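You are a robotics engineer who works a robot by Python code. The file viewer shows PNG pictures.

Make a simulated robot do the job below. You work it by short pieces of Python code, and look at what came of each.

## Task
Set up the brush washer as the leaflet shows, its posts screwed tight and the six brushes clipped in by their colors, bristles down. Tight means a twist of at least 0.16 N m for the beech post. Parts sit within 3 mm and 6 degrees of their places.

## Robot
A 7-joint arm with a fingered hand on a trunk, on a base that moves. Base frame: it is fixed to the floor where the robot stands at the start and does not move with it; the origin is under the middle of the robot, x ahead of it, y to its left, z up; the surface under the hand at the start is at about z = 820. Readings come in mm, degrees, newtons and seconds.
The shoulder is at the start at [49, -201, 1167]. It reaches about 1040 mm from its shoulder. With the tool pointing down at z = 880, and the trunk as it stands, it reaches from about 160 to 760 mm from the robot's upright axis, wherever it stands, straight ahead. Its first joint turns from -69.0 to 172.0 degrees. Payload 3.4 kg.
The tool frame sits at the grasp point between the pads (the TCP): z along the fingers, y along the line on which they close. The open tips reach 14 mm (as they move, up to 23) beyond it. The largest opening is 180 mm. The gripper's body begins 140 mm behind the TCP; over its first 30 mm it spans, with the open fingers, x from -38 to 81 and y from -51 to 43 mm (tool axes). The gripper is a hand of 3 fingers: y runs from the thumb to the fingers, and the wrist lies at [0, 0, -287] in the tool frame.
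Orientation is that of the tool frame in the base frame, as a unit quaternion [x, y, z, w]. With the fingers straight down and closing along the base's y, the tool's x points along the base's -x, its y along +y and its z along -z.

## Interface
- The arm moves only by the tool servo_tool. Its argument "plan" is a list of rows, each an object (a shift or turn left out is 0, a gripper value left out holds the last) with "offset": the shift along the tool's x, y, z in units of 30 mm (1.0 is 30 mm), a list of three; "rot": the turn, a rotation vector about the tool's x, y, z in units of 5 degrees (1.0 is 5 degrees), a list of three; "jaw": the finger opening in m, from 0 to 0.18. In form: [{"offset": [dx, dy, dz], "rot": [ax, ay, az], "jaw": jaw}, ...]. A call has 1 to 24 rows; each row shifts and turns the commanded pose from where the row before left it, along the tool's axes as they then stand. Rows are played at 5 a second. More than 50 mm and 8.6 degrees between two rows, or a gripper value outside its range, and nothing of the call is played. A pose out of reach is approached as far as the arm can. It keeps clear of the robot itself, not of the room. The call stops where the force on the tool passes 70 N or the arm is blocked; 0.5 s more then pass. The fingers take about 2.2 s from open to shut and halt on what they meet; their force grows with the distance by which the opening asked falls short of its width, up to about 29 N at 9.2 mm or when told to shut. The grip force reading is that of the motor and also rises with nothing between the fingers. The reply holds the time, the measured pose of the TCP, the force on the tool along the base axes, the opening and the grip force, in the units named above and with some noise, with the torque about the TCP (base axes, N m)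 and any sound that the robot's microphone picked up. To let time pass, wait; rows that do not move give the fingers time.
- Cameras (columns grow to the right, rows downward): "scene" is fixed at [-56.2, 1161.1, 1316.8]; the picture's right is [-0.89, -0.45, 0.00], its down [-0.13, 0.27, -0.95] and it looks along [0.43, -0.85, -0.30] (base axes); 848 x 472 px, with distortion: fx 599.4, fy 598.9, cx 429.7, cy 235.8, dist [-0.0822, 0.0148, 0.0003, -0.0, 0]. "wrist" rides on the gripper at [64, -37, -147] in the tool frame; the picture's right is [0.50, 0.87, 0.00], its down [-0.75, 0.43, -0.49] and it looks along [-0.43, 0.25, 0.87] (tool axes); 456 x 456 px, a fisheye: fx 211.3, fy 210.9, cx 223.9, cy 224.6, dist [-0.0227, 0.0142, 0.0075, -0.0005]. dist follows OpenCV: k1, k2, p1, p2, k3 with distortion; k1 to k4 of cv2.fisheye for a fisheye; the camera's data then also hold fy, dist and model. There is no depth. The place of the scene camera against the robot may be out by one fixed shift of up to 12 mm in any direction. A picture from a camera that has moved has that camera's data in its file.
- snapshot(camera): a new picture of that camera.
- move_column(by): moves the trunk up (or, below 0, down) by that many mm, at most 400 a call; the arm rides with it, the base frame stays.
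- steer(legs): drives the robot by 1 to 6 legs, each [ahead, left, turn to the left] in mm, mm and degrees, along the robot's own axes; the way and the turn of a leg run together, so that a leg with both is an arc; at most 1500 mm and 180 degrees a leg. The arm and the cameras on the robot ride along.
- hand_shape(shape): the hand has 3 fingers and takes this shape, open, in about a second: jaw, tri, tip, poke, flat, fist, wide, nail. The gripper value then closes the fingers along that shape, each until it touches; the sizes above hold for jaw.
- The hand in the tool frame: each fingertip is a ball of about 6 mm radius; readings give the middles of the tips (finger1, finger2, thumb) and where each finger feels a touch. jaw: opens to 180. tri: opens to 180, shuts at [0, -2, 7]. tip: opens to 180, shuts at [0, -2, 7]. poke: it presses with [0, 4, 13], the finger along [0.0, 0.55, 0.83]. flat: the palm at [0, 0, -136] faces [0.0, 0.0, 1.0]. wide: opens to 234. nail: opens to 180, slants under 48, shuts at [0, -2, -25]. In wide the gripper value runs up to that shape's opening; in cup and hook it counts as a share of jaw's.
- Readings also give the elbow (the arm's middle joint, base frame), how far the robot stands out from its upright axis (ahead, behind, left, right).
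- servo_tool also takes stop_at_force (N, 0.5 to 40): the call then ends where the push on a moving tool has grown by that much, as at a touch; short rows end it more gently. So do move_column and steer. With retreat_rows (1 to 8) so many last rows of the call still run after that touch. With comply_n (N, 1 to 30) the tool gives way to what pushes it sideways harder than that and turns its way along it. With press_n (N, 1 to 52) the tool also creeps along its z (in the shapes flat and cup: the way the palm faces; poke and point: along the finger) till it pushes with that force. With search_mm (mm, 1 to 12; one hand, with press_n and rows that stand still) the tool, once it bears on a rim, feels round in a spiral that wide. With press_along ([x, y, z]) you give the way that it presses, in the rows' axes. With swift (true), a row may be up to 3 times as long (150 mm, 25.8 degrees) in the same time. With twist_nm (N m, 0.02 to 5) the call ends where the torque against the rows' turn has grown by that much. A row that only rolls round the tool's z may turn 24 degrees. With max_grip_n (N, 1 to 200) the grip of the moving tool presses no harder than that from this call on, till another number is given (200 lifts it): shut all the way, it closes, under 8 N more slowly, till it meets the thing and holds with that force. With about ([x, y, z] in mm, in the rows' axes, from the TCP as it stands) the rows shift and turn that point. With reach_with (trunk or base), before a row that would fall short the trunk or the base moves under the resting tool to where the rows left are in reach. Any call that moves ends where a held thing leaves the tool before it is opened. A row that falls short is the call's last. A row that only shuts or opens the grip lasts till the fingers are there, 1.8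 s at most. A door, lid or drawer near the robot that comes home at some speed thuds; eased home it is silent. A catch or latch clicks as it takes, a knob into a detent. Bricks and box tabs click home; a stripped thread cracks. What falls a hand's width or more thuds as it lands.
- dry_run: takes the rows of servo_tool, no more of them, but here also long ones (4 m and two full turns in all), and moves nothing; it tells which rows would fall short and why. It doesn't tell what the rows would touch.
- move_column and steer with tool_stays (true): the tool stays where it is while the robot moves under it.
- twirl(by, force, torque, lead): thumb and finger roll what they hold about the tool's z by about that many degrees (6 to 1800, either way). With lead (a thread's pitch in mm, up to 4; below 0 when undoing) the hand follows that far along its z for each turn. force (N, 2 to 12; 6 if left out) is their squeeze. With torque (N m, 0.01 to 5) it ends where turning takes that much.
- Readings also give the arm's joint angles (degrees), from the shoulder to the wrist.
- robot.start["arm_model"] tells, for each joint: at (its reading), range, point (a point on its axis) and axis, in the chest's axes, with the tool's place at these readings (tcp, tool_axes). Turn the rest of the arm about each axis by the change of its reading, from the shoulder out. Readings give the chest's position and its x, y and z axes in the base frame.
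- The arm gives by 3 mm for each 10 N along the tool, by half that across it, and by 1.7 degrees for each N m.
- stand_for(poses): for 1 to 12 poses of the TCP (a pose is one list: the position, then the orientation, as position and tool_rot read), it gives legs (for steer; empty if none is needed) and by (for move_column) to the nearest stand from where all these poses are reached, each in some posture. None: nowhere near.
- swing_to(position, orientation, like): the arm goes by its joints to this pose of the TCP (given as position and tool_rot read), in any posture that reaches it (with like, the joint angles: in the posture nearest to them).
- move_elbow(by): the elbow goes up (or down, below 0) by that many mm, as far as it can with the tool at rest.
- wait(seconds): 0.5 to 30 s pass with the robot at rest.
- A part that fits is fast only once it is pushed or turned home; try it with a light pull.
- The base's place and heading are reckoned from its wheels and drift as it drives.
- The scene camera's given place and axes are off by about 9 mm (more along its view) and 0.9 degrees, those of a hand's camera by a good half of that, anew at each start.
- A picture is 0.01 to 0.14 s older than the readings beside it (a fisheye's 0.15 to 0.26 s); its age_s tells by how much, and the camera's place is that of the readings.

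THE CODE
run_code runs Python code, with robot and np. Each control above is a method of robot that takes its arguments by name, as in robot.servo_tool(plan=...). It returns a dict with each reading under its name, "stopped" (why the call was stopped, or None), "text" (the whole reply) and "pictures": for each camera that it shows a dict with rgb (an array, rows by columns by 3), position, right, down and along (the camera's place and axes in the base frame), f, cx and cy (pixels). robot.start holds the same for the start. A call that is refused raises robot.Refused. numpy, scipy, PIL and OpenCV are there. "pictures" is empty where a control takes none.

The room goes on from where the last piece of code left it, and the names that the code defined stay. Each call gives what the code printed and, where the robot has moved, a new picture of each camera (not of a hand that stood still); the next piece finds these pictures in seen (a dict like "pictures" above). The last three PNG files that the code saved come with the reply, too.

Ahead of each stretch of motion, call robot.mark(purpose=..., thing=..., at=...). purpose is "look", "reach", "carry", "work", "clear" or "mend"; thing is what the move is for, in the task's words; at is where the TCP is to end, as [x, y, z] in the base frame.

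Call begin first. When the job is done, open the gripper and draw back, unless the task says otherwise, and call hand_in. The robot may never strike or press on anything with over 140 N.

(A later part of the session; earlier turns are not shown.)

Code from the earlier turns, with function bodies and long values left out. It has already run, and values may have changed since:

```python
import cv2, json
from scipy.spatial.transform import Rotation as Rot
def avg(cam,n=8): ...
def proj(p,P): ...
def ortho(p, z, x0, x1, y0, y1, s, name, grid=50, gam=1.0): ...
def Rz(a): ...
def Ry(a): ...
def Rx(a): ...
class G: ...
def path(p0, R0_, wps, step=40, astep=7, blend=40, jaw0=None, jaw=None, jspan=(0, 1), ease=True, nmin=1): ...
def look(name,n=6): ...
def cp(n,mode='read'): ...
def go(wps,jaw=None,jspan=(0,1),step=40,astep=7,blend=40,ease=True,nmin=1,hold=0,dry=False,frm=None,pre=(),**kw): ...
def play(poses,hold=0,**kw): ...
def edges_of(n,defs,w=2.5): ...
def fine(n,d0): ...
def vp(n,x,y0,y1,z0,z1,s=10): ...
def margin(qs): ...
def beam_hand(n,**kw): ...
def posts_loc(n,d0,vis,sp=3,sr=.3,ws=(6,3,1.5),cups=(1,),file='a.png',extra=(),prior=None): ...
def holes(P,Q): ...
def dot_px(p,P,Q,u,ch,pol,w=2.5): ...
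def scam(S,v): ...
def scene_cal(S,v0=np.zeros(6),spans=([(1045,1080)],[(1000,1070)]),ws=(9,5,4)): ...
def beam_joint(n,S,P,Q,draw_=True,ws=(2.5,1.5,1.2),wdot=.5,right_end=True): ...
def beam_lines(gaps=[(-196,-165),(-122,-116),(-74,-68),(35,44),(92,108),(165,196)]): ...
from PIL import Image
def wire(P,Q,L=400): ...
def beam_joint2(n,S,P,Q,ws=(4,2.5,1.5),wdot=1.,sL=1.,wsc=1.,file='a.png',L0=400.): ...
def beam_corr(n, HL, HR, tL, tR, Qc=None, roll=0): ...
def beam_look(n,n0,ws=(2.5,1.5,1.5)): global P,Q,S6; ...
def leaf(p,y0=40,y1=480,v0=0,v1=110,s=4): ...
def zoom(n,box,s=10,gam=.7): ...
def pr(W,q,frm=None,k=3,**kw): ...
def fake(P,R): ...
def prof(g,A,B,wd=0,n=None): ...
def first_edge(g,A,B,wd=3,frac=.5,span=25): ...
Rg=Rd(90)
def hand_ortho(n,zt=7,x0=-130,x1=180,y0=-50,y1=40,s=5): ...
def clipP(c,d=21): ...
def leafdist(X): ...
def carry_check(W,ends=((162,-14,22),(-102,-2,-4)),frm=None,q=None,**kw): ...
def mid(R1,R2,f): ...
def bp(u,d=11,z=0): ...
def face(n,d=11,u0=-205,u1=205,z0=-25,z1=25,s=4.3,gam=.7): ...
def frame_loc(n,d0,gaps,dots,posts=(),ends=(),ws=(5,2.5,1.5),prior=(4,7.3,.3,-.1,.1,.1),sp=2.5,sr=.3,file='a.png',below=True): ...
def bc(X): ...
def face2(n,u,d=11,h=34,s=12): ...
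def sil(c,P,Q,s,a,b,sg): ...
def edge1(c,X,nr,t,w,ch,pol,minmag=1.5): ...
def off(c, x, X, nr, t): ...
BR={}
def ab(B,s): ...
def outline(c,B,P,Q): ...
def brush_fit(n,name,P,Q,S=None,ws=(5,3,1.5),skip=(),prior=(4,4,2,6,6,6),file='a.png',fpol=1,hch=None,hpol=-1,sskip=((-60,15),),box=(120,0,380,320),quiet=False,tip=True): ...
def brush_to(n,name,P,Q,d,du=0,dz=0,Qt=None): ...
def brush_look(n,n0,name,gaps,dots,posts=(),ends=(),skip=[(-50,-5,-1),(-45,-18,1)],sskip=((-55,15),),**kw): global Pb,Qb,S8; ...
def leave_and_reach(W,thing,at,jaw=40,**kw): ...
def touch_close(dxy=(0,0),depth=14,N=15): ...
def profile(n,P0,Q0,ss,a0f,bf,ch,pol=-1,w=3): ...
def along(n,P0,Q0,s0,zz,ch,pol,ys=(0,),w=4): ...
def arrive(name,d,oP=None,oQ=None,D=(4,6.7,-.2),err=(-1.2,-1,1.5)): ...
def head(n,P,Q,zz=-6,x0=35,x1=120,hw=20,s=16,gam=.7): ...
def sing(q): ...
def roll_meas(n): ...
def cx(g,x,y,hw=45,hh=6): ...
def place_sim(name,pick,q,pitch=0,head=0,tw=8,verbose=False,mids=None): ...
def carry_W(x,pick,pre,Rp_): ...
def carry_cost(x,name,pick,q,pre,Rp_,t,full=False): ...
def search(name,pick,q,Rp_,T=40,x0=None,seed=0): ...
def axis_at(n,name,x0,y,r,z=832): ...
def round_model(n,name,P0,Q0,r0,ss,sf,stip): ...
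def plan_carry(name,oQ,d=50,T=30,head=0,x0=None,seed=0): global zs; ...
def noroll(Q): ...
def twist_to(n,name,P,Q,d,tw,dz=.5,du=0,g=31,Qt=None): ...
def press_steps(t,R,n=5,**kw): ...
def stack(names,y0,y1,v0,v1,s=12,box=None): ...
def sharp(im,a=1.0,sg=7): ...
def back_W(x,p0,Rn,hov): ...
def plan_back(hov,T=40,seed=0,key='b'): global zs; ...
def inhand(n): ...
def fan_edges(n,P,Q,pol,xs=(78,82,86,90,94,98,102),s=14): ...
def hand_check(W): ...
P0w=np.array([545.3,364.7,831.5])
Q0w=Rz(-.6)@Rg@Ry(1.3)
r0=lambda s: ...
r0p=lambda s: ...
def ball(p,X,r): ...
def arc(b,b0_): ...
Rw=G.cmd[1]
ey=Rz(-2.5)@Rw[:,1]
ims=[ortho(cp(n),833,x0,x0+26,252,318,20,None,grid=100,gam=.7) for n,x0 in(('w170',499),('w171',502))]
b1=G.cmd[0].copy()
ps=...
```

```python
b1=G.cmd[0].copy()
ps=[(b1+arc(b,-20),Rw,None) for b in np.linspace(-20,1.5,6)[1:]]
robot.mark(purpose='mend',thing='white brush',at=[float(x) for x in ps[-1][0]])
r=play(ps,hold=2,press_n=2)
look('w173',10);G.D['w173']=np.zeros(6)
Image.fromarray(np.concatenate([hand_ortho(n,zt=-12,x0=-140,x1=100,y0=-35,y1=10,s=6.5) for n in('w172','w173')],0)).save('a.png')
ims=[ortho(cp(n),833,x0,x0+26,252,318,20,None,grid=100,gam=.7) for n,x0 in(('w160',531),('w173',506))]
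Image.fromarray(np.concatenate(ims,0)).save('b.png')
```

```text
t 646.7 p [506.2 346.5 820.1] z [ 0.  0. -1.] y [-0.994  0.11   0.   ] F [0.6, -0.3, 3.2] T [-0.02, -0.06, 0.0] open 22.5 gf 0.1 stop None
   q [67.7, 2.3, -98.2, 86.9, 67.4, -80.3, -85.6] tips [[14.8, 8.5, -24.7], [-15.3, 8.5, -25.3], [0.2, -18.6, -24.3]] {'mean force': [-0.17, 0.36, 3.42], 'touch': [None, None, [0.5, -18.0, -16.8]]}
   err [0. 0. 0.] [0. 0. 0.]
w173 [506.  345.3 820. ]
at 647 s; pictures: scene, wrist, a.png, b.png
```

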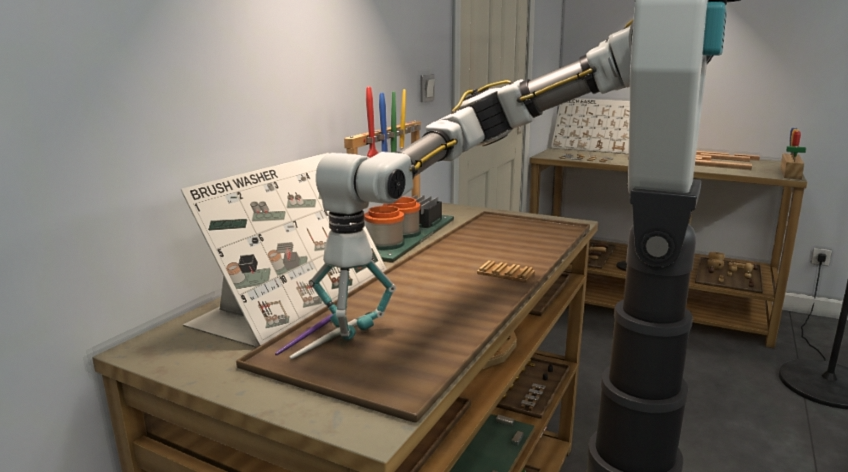

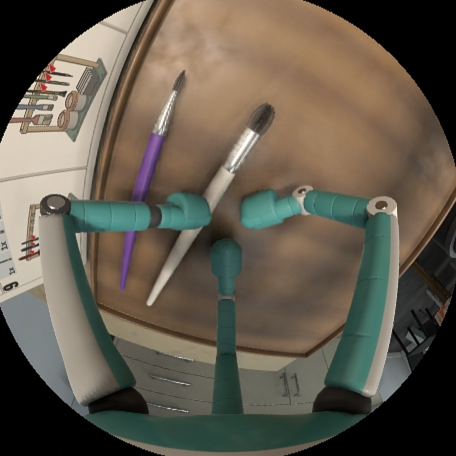

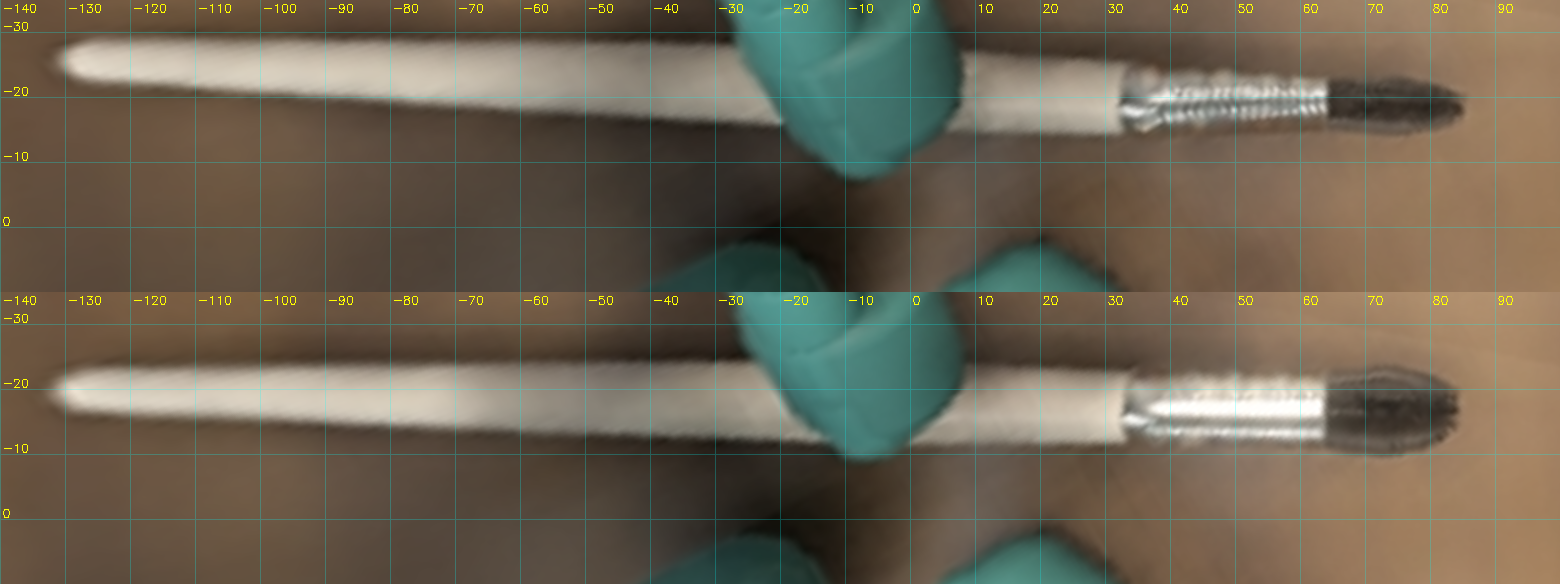

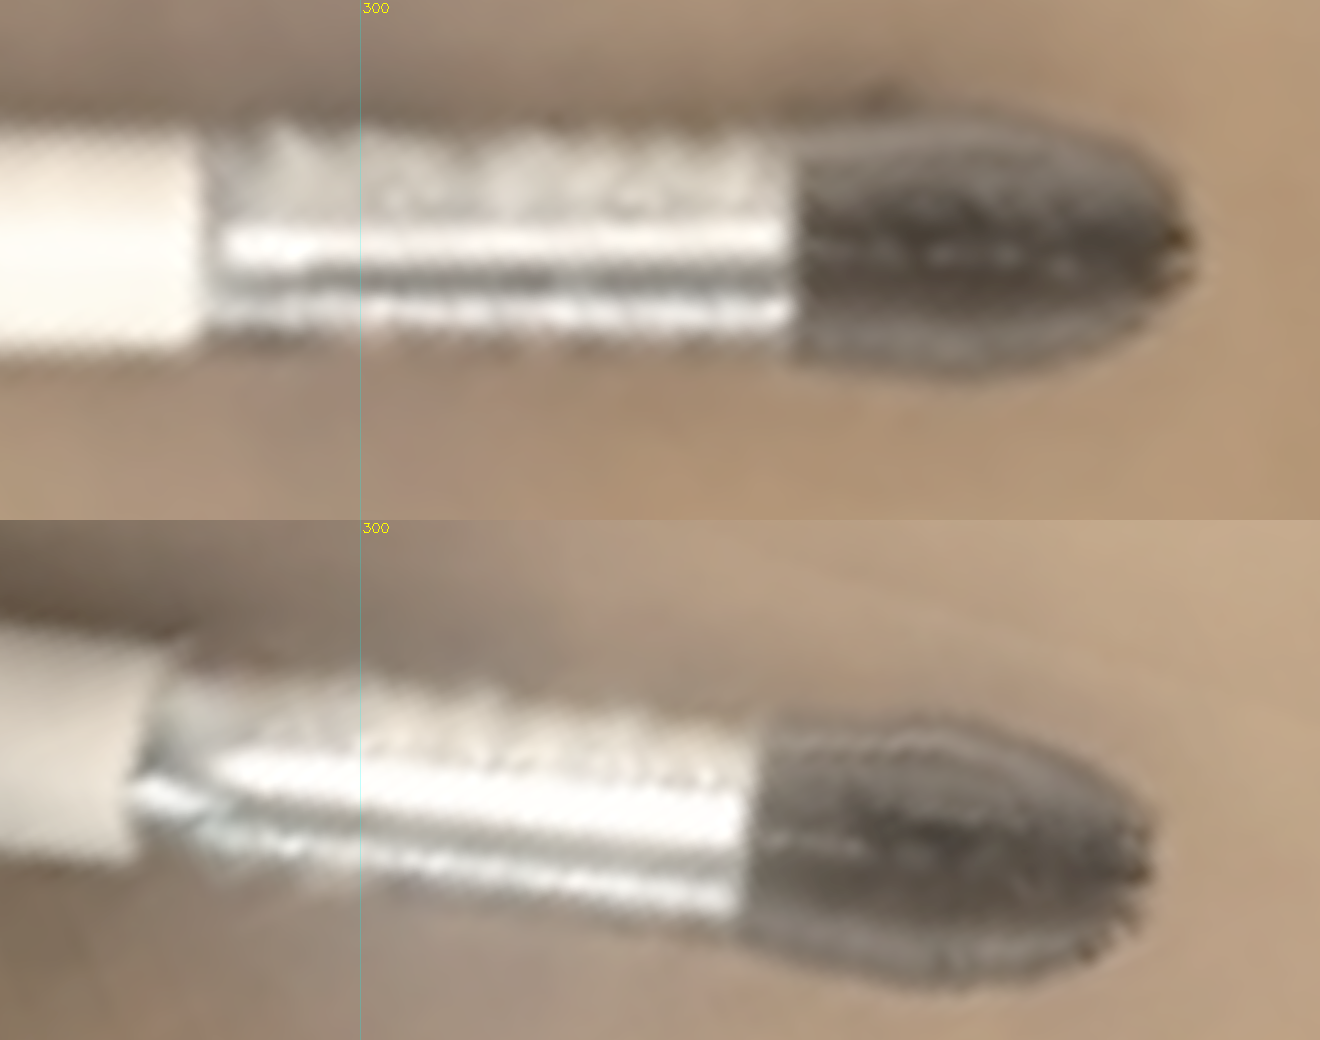

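```python
b1=G.cmd[0].copy();R1=G.cmd[1];Rw=Rz(-.8)@R1
t=b1+R1@[-60.7,-14.3,0]
robot.mark(purpose='reach',thing='white brush',at=[float(t[0]),float(t[1]),807])
ps=[(b1+[0,0,3.5],R1,None)]+path(b1+[0,0,3.5],R1,[((b1+t)/2+[0,0,7],None),(t+[0,0,3],Rw)],step=22,blend=10)
r=play(ps)
r=play([(t+[0,0,z],Rw,None) for z in(-1,-5,-8,-10,-12,-14,-16,-18)],stop_at_force=2.5)
look('w174',12);G.D['w174']=np.zeros(6)
Image.fromarray(hand_ortho('w174',zt=-23.5,x0=-85,x1=155,y0=-30,y1=20,s=6.5)).save('a.png')
```

```text
t 649.2 p [529.1 404.9 823.4] z [ 0.002  0.004 -1.   ] y [-0.993  0.121 -0.001] F [0.6, 0.0, -0.8] T [-0.04, -0.03, 0.0] open 21.8 gf 0.1 stop None
   q [67.7, -7.8, -97.0, 72.4, 69.2, -79.8, -89.8] tips [[14.8, 8.5, -24.7], [-15.3, 8.5, -25.3], [0.2, -17.9, -24.0]] {}
   err [ 2.  -0.4  0.3] [ 0.24 -0.1   0.15]
t 651.1 p [528.8 404.4 807.5] z [ 0.002  0.004 -1.   ] y [-0.993  0.121 -0.001] F [-0.3, -0.4, 2.1] T [-0.03, 0.01, 0.0] open 22.2 gf 0.0 stop stopped in row 7: the force on the tool changed by as much as was asked; the commanded pose now lies on the row's line, as far along as the tool got
   q [66.5, -8.3, -97.7, 70.5, 68.4, -78.5, -90.6] tips [[14.8, 8.5, -24.7], [-15.3, 8.5, -25.3], [0.6, -18.2, -25.1]] {'touch': [None, None, [1.6, -16.9, -19.0]]}
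   err [ 1.7 -0.9  0. ] [ 0.24 -0.1   0.15]
w174 [528.4 404.7 807.2]
at 651 s; pictures: scene, wrist, a.png
```

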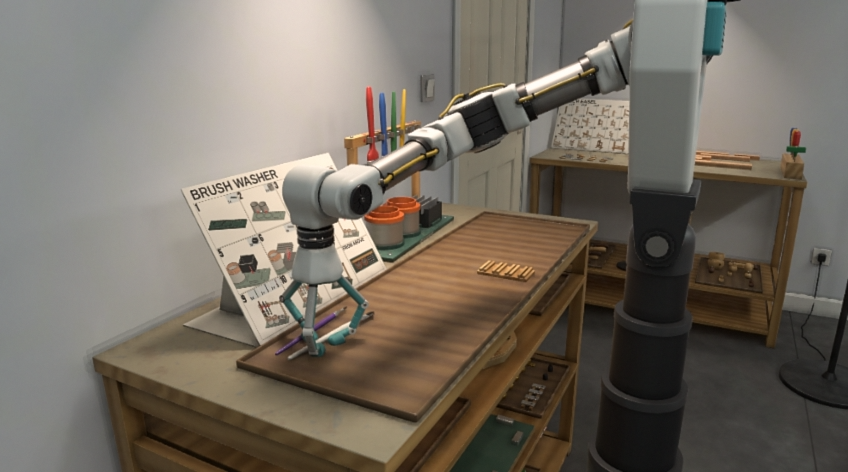

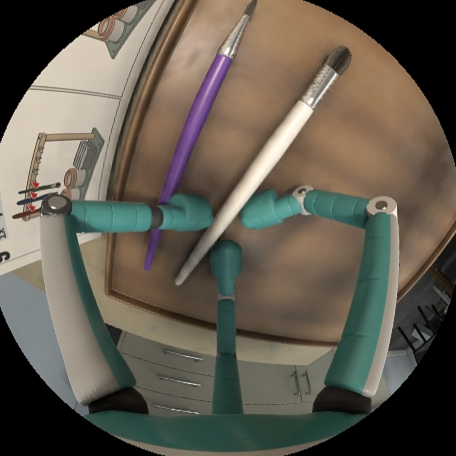

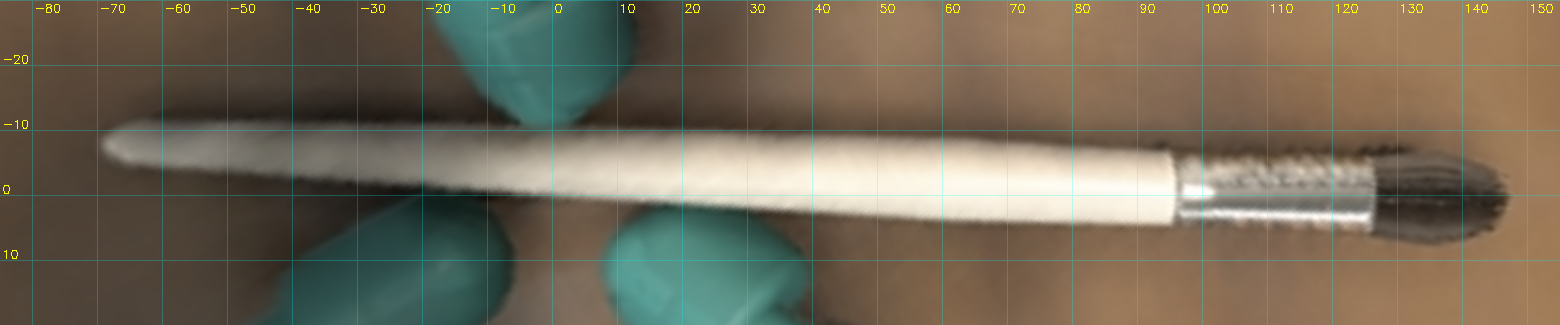

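```python
t=G.cmd[0]+Rw@[0,-.6,.5]
r=play([(t,Rw,0.)],hold=6,max_grip_n=9)
look('w175',12);G.D['w175']=np.zeros(6)
Image.fromarray(np.concatenate([hand_ortho(n,zt=-23.5,x0=-85,x1=155,y0=-30,y1=20,s=6.5) for n in('w174','w175')],0)).save('a.png')
Image.fromarray(np.concatenate([hand_ortho(n,zt=-25.5,x0=90,x1=152,y0=-12,y1=12,s=22) for n in('w174','w175')],0)).save('b.png')
```

```text
t 652.9 p [528.8 404.3 805.4] z [ 0.     0.006 -1.   ] y [-0.993  0.121  0.   ] F [0.1, -1.0, -0.5] T [-0.03, -0.01, -0.01] open 9.3 gf 8.9 stop None
   q [66.4, -8.3, -97.7, 70.5, 68.4, -78.4, -90.7] tips [[3.6, 4.5, -25.8], [-6.6, 5.3, -26.6], [-0.1, -13.5, -26.6]] {'mean force': [-0.47, -0.04, 1.6], 'touch': [[1.4, 0.2, -25.3], [-3.2, 0.7, -24.4], [-0.1, -8.8, -24.5]]}
   err [ 1.1 -0.9 -1.6] [ 0.32 -0.02  0.15]
w175 [528.5 403.1 806.3]
at 653 s; pictures: scene, wrist, a.png, b.png
```

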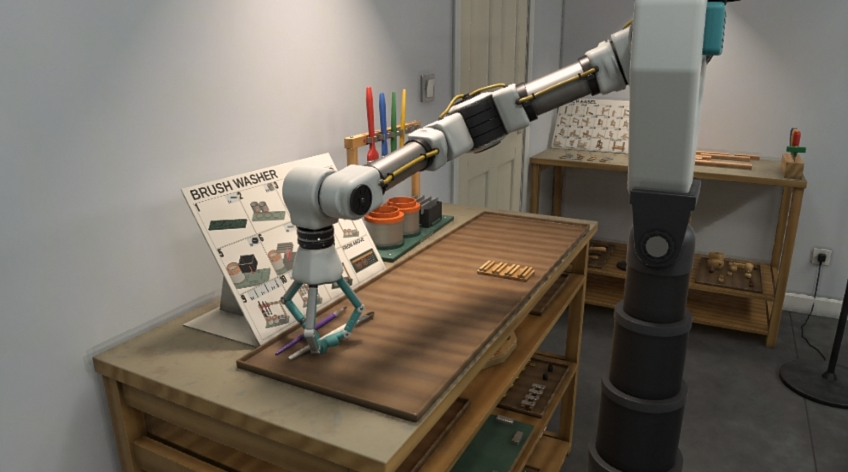

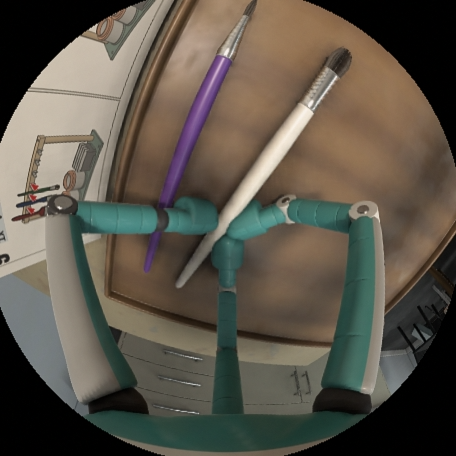

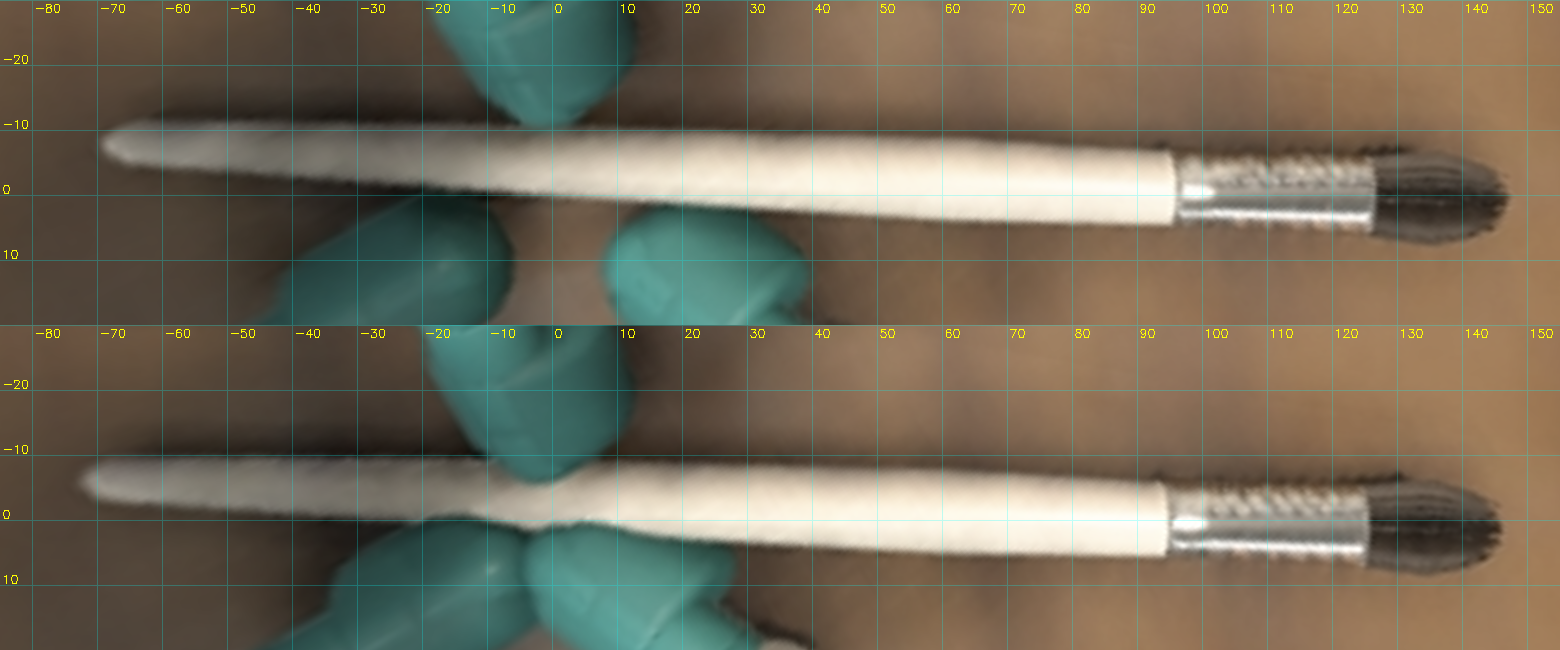

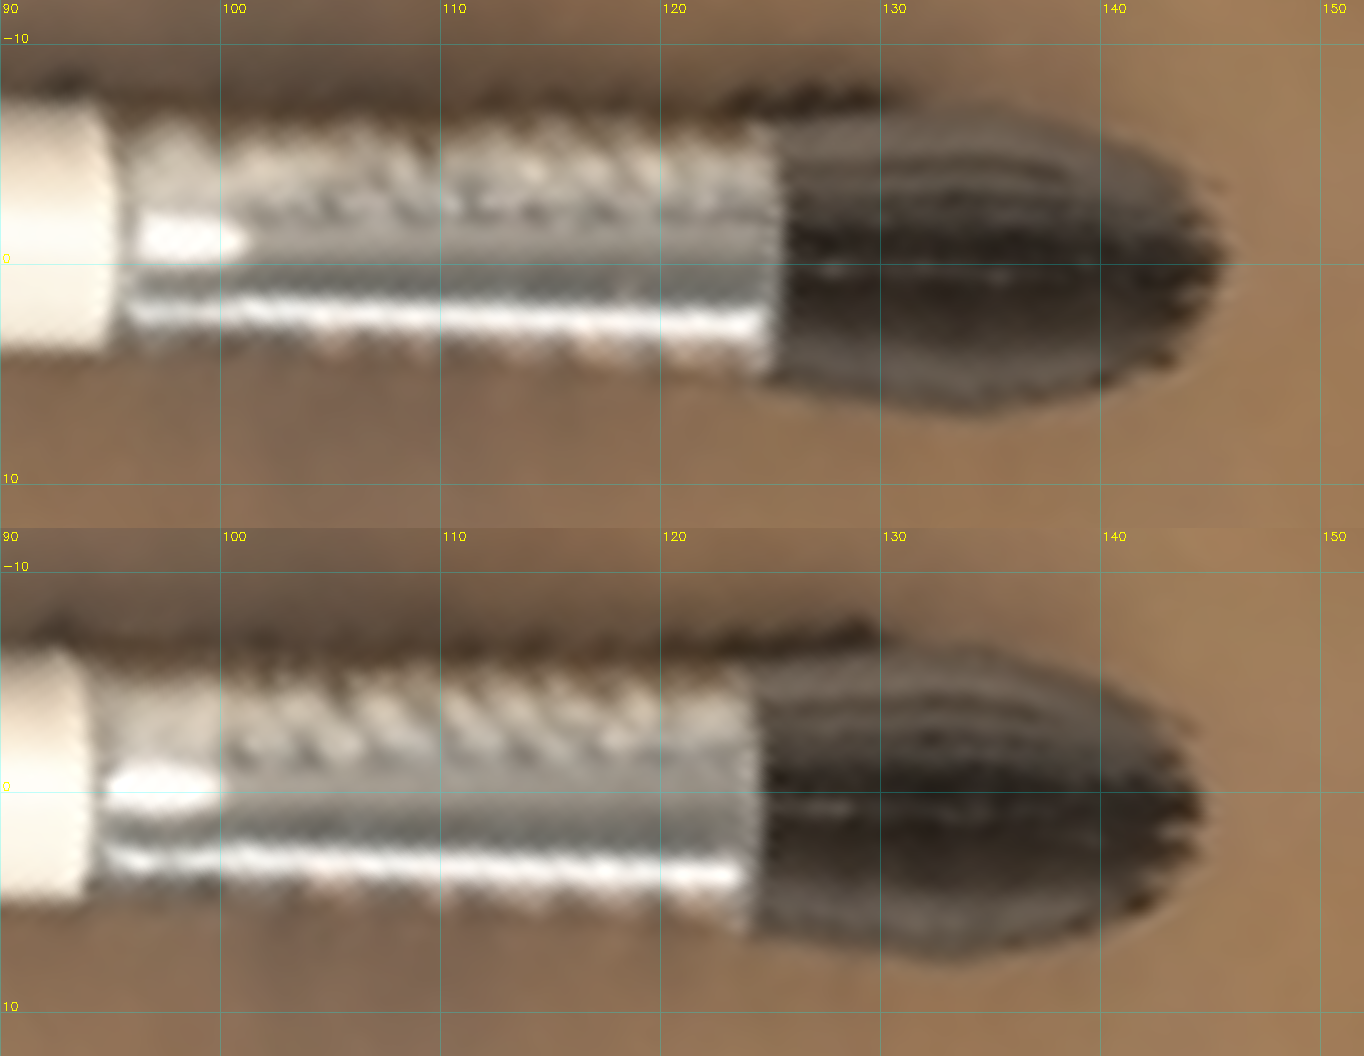

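```python
robot.mark(purpose='carry',thing='white brush',at=[755,-322,1135])
r=go([(G.cmd[0]+[0,0,28],Rw)],step=8,hold=4)
look('w176',12);G.D['w176']=np.zeros(6);S8=avg('scene',12);p=cp('w176')
BR['white'].update(L=217,s=[-109,-106,-101,-93,-79,-65,-51,-37,-23,-9,5,19,26,40,54,56.3,86],fer=(56.3,86),b=[1.2,2.4,3.0,3.2,3.6,4.0,4.4,4.7,5.0,5.3,5.5,5.75,5.7,5.3,5.1,5.1,2.4])
Pb,Qb=brush_fit('w176','white',p['P']+p['R']@[36.5,-3,-24.5],p['R']@Rz(1.8)@Ry(1.2),S8,skip=[(-56,-14,-1),(-62,-8,1)],sskip=((-85,35),))
Image.fromarray(np.concatenate([hand_ortho(n,zt=-25.5,x0=90,x1=152,y0=-12,y1=12,s=22) for n in('w175','w176')],0)).save('b.png')
```

```text
t 654.8 p [529.5 404.  835.5] z [ 0.002  0.004 -1.   ] y [-0.993  0.121 -0.001] F [-0.7, 0.7, 0.2] T [0.01, 0.01, 0.02] open 8.7 gf 9.0 stop None
   q [68.3, -7.4, -95.9, 73.8, 69.4, -81.1, -89.4] tips [[2.8, 3.7, -24.7], [-6.7, 3.7, -26.3], [-0.1, -13.5, -26.6]] {'mean force': [0.06, 0.05, -0.2], 'touch': [[2.1, 1.4, -25.2], [-3.5, 1.2, -23.1], [0.0, -8.4, -25.7]]}
   err [ 1.8 -1.2  0.5] [ 0.24 -0.1   0.15]
w176 [529.5 404.4 835.1]
w176 white in hand [ 36.4  -3.  -22.9] [0.3 0.9 1.5] | du,d,dz [ 702.5  197.8 -240.8] roll,pitch,tilt [-59.4  75.1 -60.6] bias [0.41 0.   0.22 0.4  0.  ] n 55 med 0.07
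at 655 s; pictures: scene, wrist, a.png, b.png
```

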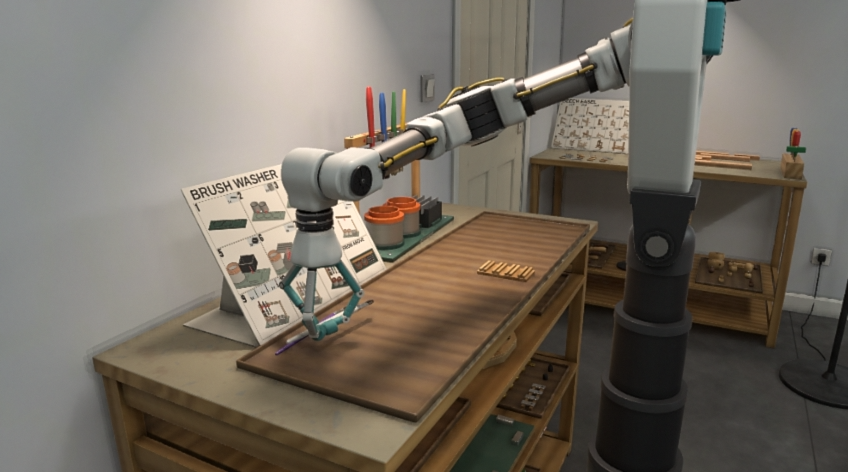

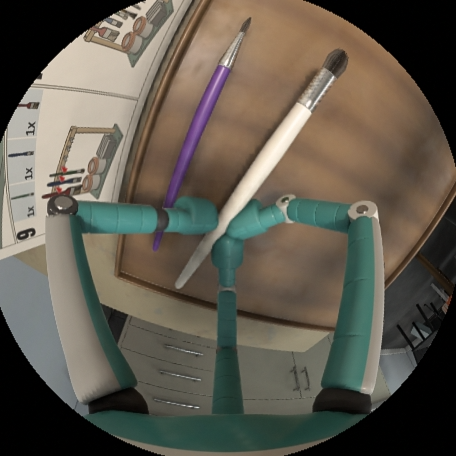

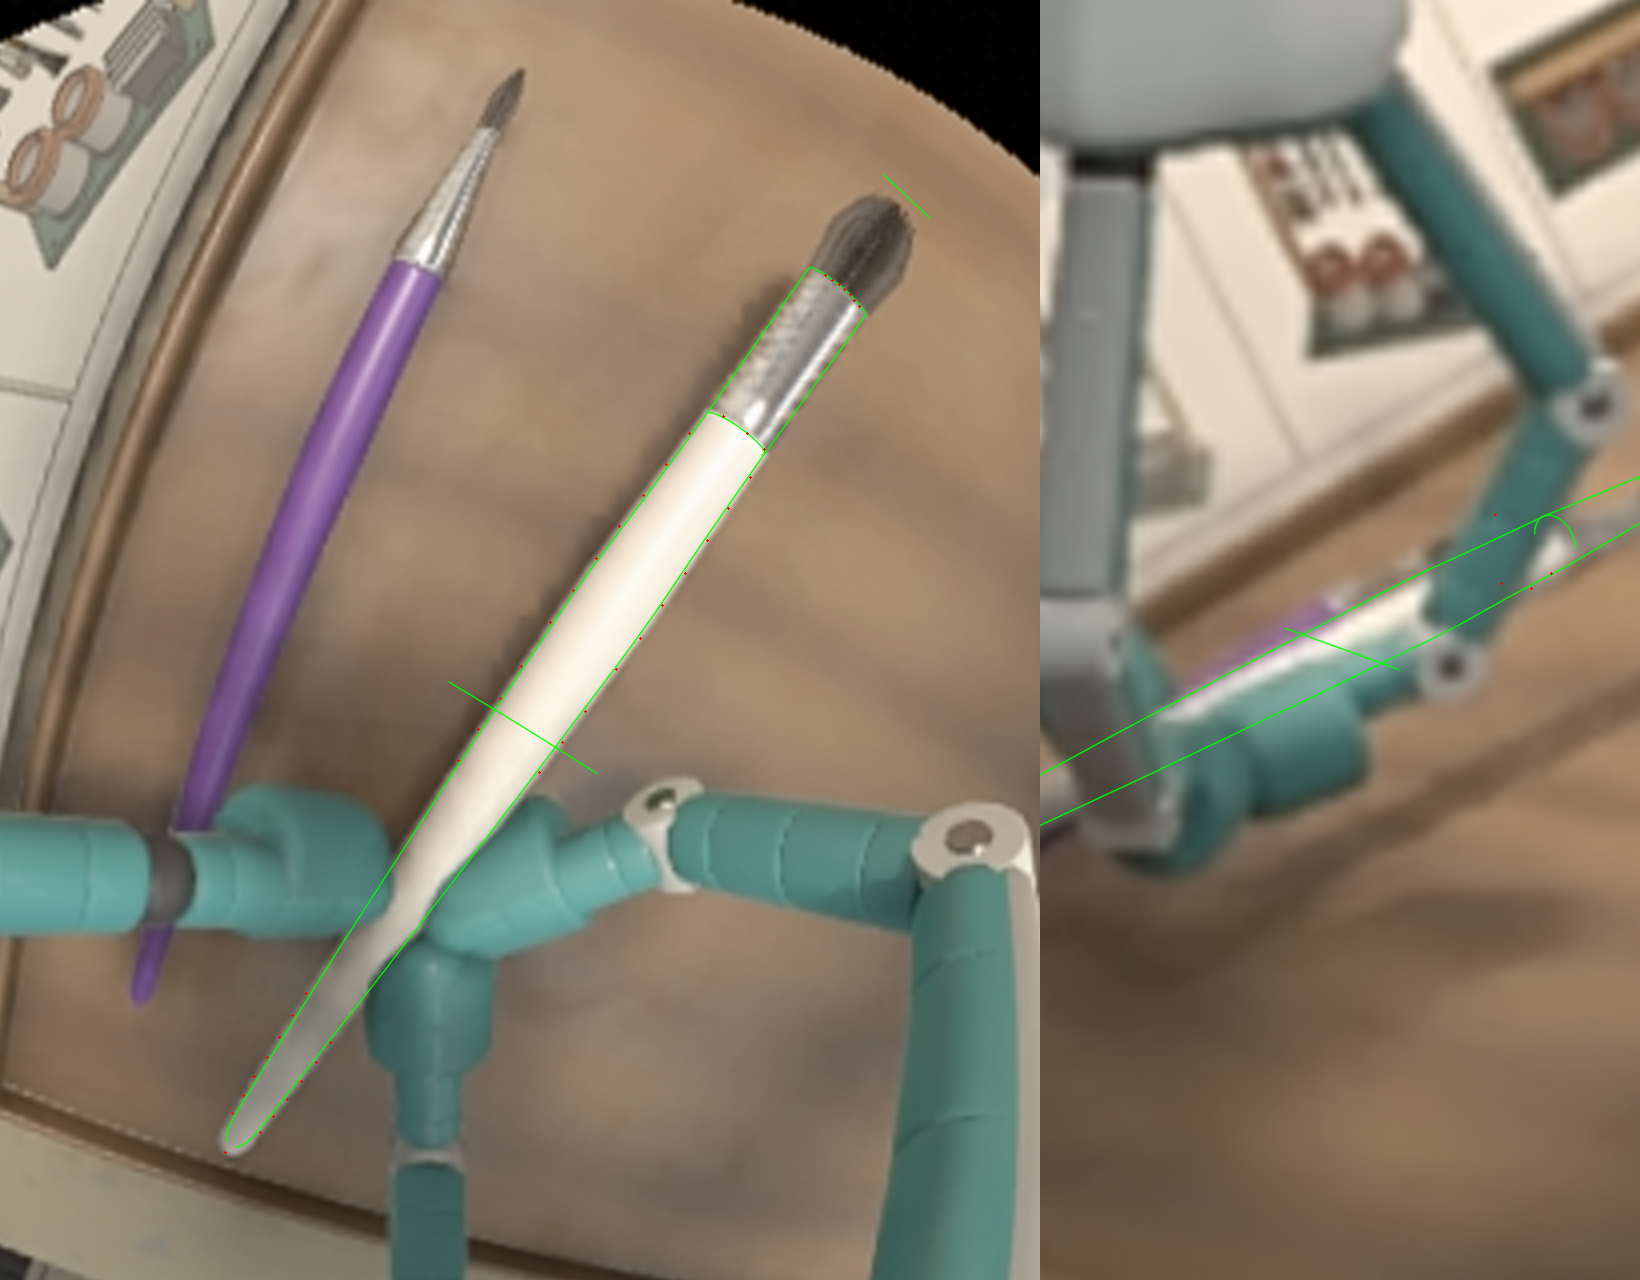

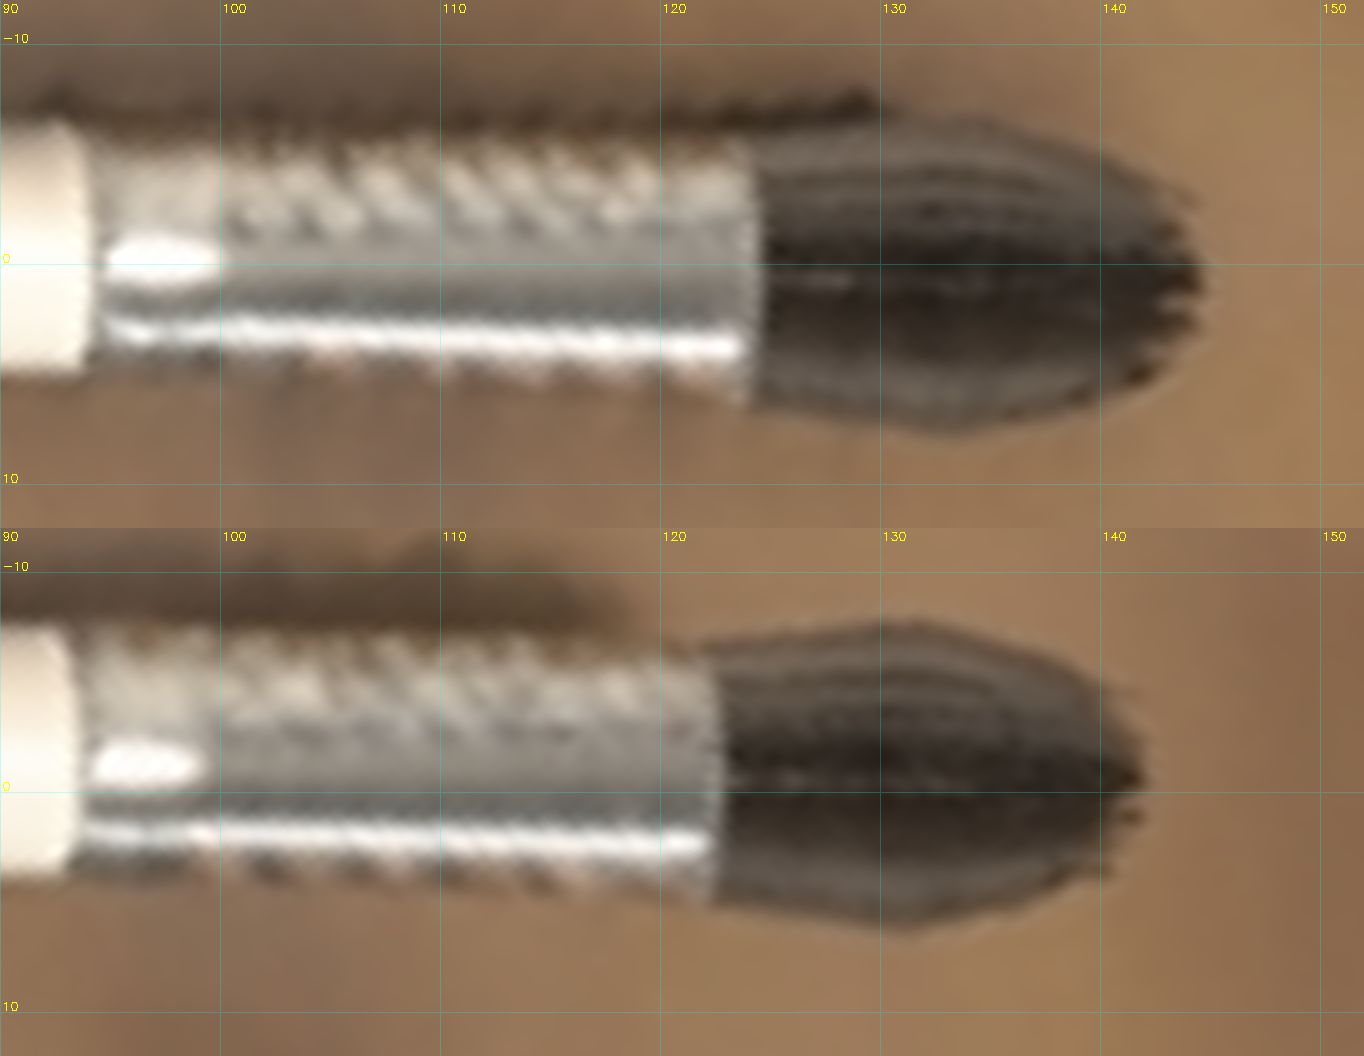

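```python
def fit_only(n,name,P,Q,**kw):
    oP,oQ=G.oP.copy(),G.oQ.copy();P,Q=brush_fit(n,name,P,Q,None,file=None,quiet=True,**kw);G.oP,G.oQ=oP,oQ;return P,Q
def fer_slope(n,P,Q,ro,a=5.65,b=2.4,sf=86,ys=np.arange(-3.6,3.7,.6)):
    p=cp(n);Qr=Q@Rx(ro);ds=[];s=np.arange(-4,4.01,.05)
    for y in ys:
        z=-b*np.sqrt(1-(y/a)**2);v=0
        for dy in(-.2,0,.2):
            X=P+(Qr@np.array([sf+s,0*s+y+dy,0*s+z])).T;m=proj(p,X).astype(np.float32)
            v=v+cv2.remap(p['rgb'].astype(np.float32).mean(2),m[None,:,0],m[None,:,1],cv2.INTER_CUBIC)[0]
        g=-np.gradient(cv2.GaussianBlur(v[None],(0,0),4)[0]);k=np.argmax(g[20:-20])+20;w=np.clip(g[k-20:k+21]-.3*g[k],0,None);ds.append((w*s[k-20:k+21]).sum()/w.sum())
    ds=np.array(ds);c=np.polyfit(ys,ds,2);return c[1],c[0],ds
def fer_roll(n,P,Q):
    R0_=np.array([P*0+0]);ros=np.array([-12,0,12.]);sl=[fer_slope(n,P,Q,r)[0] for r in ros];c=np.polyfit(ros,sl,1);return -c[1]/c[0],c[0],fer_slope(n,P,Q,0)
def level(Q,up):
    z=up-Q[:,0]*(up@Q[:,0]);z/=np.linalg.norm(z);return np.stack([Q[:,0],np.cross(z,Q[:,0]),z],1)
for n in('w131','w132','w133','w160','w161','w162','w174','w175','w176'):
    G.D.setdefault(n,np.zeros(6));p=cp(n)
    if n<'w170': P,Q=P0w+[-1.3*(n<'w140'),0,0],Q0w
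    else: P,Q=p['P']+p['R']@[37,-3,-23.3],p['R']@Rz(1.9)@Ry(1.2)
    P,Q=fit_only(n,'white',P,Q,skip=[(-95 if n<'w140' else -56,-14,-1),(-95 if n<'w140' else -62,-8,1)]);Q=level(Q,np.array([0,0,-1.]))
    ro,k,(s1,s2,ds)=fer_roll(n,P,Q);print(n,'roll',round(ro,1),'k',round(k,4),'curv',round(s2,4),(ds-ds.mean()).round(2))
```

```text
w131 roll 7.9 k 0.0038 curv -0.0083 [ 0.09 -0.04  0.14  0.19  0.08 -0.06 -0.19 -0.06  0.14  0.13  0.04 -0.18 -0.29]
w132 roll 8.0 k 0.0029 curv -0.0267 [ 0.01 -0.08  0.13  0.11 -0.   -0.07  0.1   0.11  0.07  0.18  0.13 -0.01 -0.67]
w133 roll -3.6 k 0.0044 curv 0.0114 [ 0.11 -0.02 -0.06  0.1  -0.05 -0.26 -0.31 -0.17  0.14  0.34  0.22  0.04 -0.07]
w160 roll 0.0 k 0.0047 curv 0.0039 [ 0.11  0.05  0.06 -0.04 -0.16 -0.27 -0.1   0.04  0.2   0.2   0.08 -0.02 -0.15]
w161 roll 3.7 k 0.0043 curv -0.0172 [ 0.04  0.01  0.01 -0.11 -0.08  0.05  0.16  0.21  0.23  0.05 -0.16 -0.22 -0.19]
w162 roll 6.8 k 0.0046 curv -0.0086 [ 0.05  0.1   0.14  0.08 -0.07 -0.08  0.01  0.12  0.13  0.13 -0.19 -0.29 -0.13]
w174 roll 8.0 k 0.0067 curv -0.0052 [ 0.04  0.2   0.19  0.11  0.07  0.09  0.1   0.09  0.02 -0.25 -0.44 -0.24  0.01]
w175 roll 7.8 k 0.0061 curv -0.0189 [ 0.02  0.12  0.08  0.07  0.06  0.12  0.18  0.18  0.16 -0.1  -0.39 -0.4  -0.09]
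w176 roll 4.1 k 0.0065 curv -0.0258 [-0.1  -0.04 -0.    0.09  0.13  0.14  0.13  0.15  0.14  0.1  -0.3  -0.33 -0.11]
at 655 s; pictures: none, as the robot has not moved
```

```python
ims=[];FP={}
for n in('w160','w161','w162','w173','w174','w175','w176'):
    p=cp(n)
    if n<'w170': P,Q=P0w,Q0w;sk=[(-56,-14,-1),(-62,-8,1)]
    elif n=='w173': P,Q=p['P']+p['R']@[-24,-17.8,-12],p['R']@Rz(.8)@Ry(1.2);sk=[(-10,40)]
    else: P,Q=p['P']+p['R']@[37,-3,-23.3],p['R']@Rz(1.9)@Ry(1.2);sk=[(-56,-14,-1),(-62,-8,1)]
    P,Q=fit_only(n,'white',P,Q,skip=sk);Q=level(Q,np.array([0,0,-1.]));FP[n]=(P,Q)
    v=Q.T@(P+Q[:,0]*86-np.array(p['position']))
    im=head(n,P,Q,zz=0,x0=52,x1=110,hw=9,s=13,gam=.8);im[9*13,::6]=(0,255,0)
    cv2.putText(im,'%s lat %.1f ax %.1f'%(n,np.degrees(np.arctan2(v[1],v[2])),np.degrees(np.arctan2(v[0],v[2]))),(100,20),0,.6,(255,255,0),1);ims.append(im)
ims.insert(3,ims[0]*0)
Image.fromarray(np.concatenate([np.concatenate(ims[:4],0),np.concatenate(ims[4:],0)],1)).save('a.png')
```

```text
at 655 s; pictures: a.png
```

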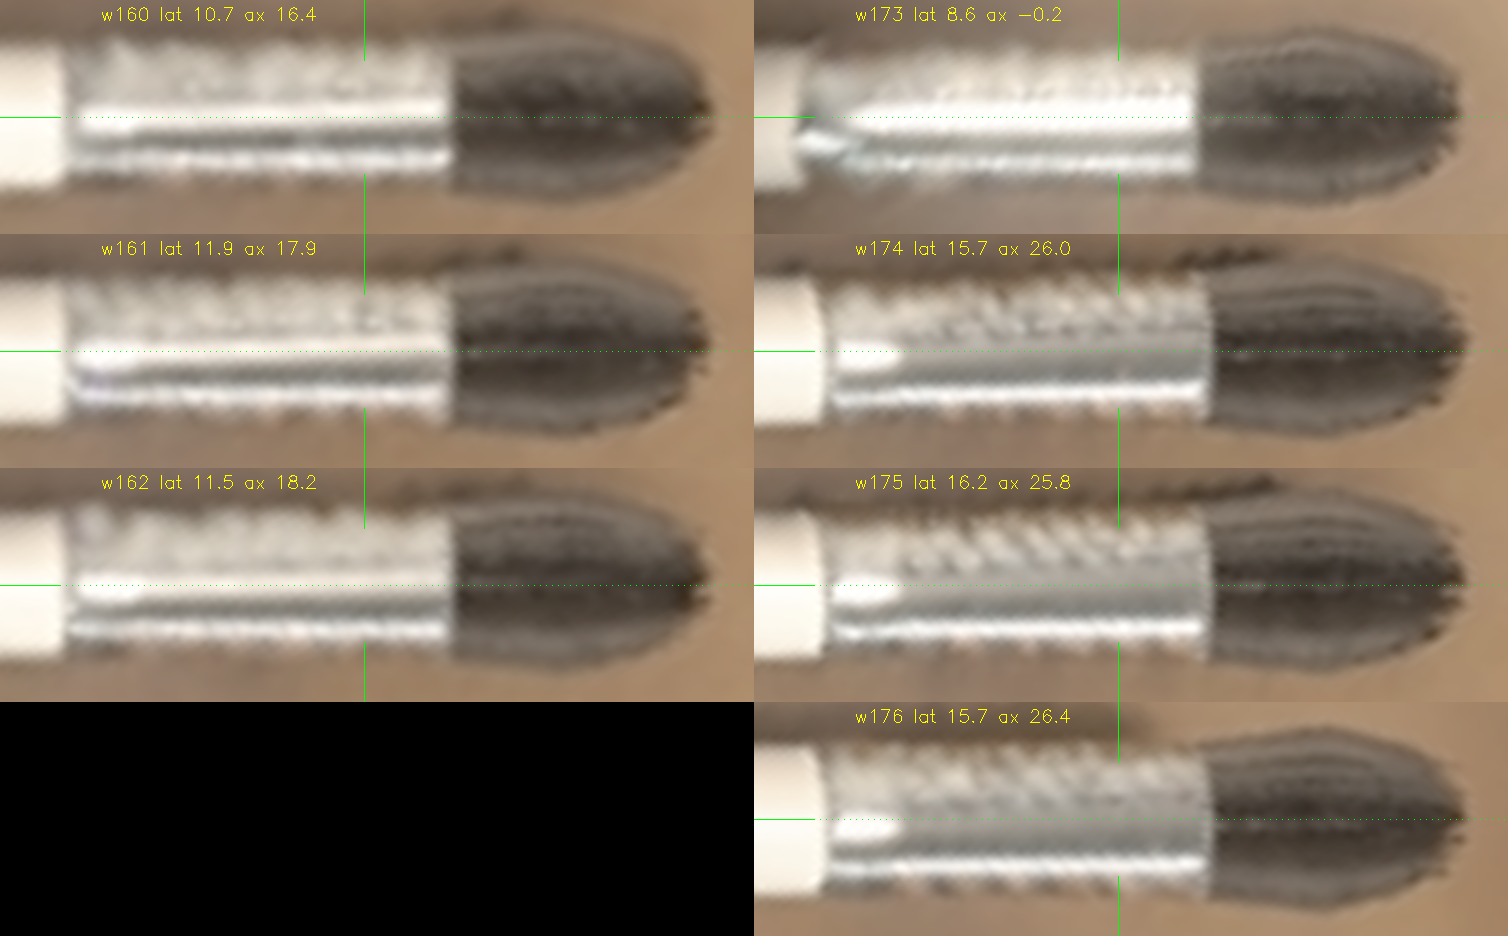

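```python
p=cp('w176');P,Q=FP['w176'];G.oP=p['R'].T@(P-p['P']);G.oQ=p['R'].T@Q@Rx(3);print(G.oP,Rot.from_matrix(G.oQ).as_rotvec(degrees=True))
W=plan_carry('white',G.oQ,d=48,T=60)
KN=[np.array(v,float) for v in([0,-72,-85],[0,-45,-42],[62,36,-85],[-62,36,-85],[64,-37,-147])]
print('knuckle-leaflet',min(leafdist(a[0]+a[1]@v) for a in path(*G.cmd,W,step=36,astep=7) for v in KN))
```

```text
[ 36.55187191  -3.25152008 -23.85225325] [ 2.90943917 -0.04012369  1.83412718]
cost 51.3 end [  86.   73. -113.   72. -104.  -28.  107.] twist [  80.   70. -111.   69.  -99.  -39.  104.]
[528. 398. 852.] [509. 252. 882.] [542. 473. 873.] leaf [92, 121, 88] [ 70.  -8. -97.  75.  69. -84. -87.]
[528. 385. 882.] [507. 242. 923.] [540. 462. 897.] leaf [105, 144, 102] [ 73.  -8. -98.  80.  67. -89. -83.]
[528. 373. 912.] [505. 233. 965.] [538. 451. 922.] leaf [121, 167, 117] [  76.   -9. -100.   83.   66.  -95.  -79.]
[529. 359. 941.] [ 503.  224. 1002.] [538. 437. 945.] leaf [135, 189, 129] [  79.  -10. -101.   87.   66. -100.  -76.]
[536. 336. 959.] [ 504.  202. 1018.] [545. 415. 964.] leaf [138, 196, 132] [  81.   -6. -102.   94.   62. -102.  -72.]
[548. 308. 969.] [ 510.  171. 1017.] [558. 386. 978.] leaf [132, 190, 129] [  82.   -0. -104.  103.   56. -101.  -67.]
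[561. 279. 978.] [ 517.  140. 1014.] [570. 356. 993.] leaf [126, 183, 126] [  82.    6. -106.  110.   49.  -99.  -62.]
[574. 250. 987.] [ 525.  110. 1010.] [ 581.  326. 1008.] leaf [120, 174, 124] [  83.   11. -108.  116.   42.  -98.  -58.]
[586. 221. 997.] [ 534.   80. 1007.] [ 592.  296. 1022.] leaf [114, 164, 122] [  83.   17. -111.  120.   33.  -97.  -54.]
[ 599.  192. 1006.] [ 545.   52. 1002.] [ 603.  266. 1036.] leaf [108, 153, 120] [  83.   22. -114.  123.   24.  -95.  -51.]
[ 611.  163. 1015.] [557.  24. 998.] [ 613.  235. 1050.] leaf [102, 141, 119] [  82.   27. -118.  125.   14.  -93.  -48.]
[ 624.  135. 1025.] [571.  -3. 994.] [ 622.  204. 1063.] leaf [96, 133, 118] [  81.   32. -120.  125.    4.  -91.  -44.]
[ 636.  106. 1034.] [586. -29. 990.] [ 631.  173. 1076.] leaf [91, 131, 117] [  80.   37. -122.  124.   -6.  -88.  -40.]
[ 642.   74. 1043.] [594. -56. 985.] [ 635.  138. 1089.] leaf [90, 140, 120] [  80.   43. -123.  124.  -14.  -84.  -35.]
[ 642.   40. 1051.] [595. -84. 980.] [ 633.  100. 1103.] leaf [94, 158, 129] [  79.   49. -124.  125.  -20.  -79.  -30.]
[ 641.    6. 1058.] [ 596. -110.  974.] [ 631.   60. 1115.] leaf [105, 177, 137] [  79.   56. -124.  125.  -25.  -73.  -24.]
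[ 641.  -28. 1066.] [ 597. -135.  970.] [ 629.   21. 1128.] leaf [124, 198, 147] [  78.   62. -123.  124.  -31.  -67.  -17.]
[ 640.  -62. 1074.] [ 599. -159.  967.] [ 626.  -19. 1139.] leaf [149, 218, 165] [  77.   68. -122.  122.  -37.  -62.   -9.]
[ 639.  -96. 1082.] [ 602. -183.  965.] [ 623.  -60. 1151.] leaf [177, 238, 190] [  77.   72. -121.  120.  -43.  -57.    1.]
[ 639. -131. 1090.] [ 605. -205.  964.] [ 621. -100. 1161.] leaf [207, 258, 220] [  76.   77. -120.  117.  -49.  -52.   12.]
[ 638. -165. 1098.] [ 608. -226.  964.] [ 617. -141. 1171.] leaf [238, 278, 253] [  76.   80. -118.  114.  -56.  -49.   24.]
[ 637. -199. 1105.] [ 612. -247.  965.] [ 614. -182. 1180.] leaf [270, 297, 289] [  76.   83. -117.  110.  -63.  -46.   36.]
[ 636. -233. 1113.] [ 616. -268.  968.] [ 611. -223. 1188.] leaf [303, 317, 325] [  76.   85. -117.  107.  -69.  -45.   49.]
[ 636. -267. 1121.] [ 620. -288.  973.] [ 608. -264. 1195.] leaf [336, 336, 363] [  76.   87. -116.  103.  -74.  -45.   61.]
[ 648. -292. 1127.] [ 634. -303.  978.] [ 619. -293. 1201.] leaf [356, 349, 385] [  77.   87. -115.   98.  -79.  -42.   71.]
[ 678. -303. 1130.] [ 662. -312.  981.] [ 651. -307. 1205.] leaf [358, 354, 387] [  79.   85. -113.   92.  -84.  -37.   80.]
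[ 712. -311. 1133.] [ 693. -320.  984.] [ 687. -317. 1208.] leaf [360, 360, 388] [  82.   81. -112.   85.  -91.  -32.   90.]
[ 737. -318. 1135.] [ 715. -325.  987.] [ 714. -325. 1211.] leaf [363, 365, 391] [  84.   78. -112.   80.  -99.  -29.  100.]
[ 749. -321. 1136.] [ 726. -328.  988.] [ 726. -328. 1212.] leaf [365, 368, 393] [  86.   77. -113.   77. -103.  -28.  105.]
err 0.29 [84. 13. 23. 19. 61. 13. 67.]
True
knuckle-leaflet 75.66413216850786
at 655 s; pictures: scene, wrist
```

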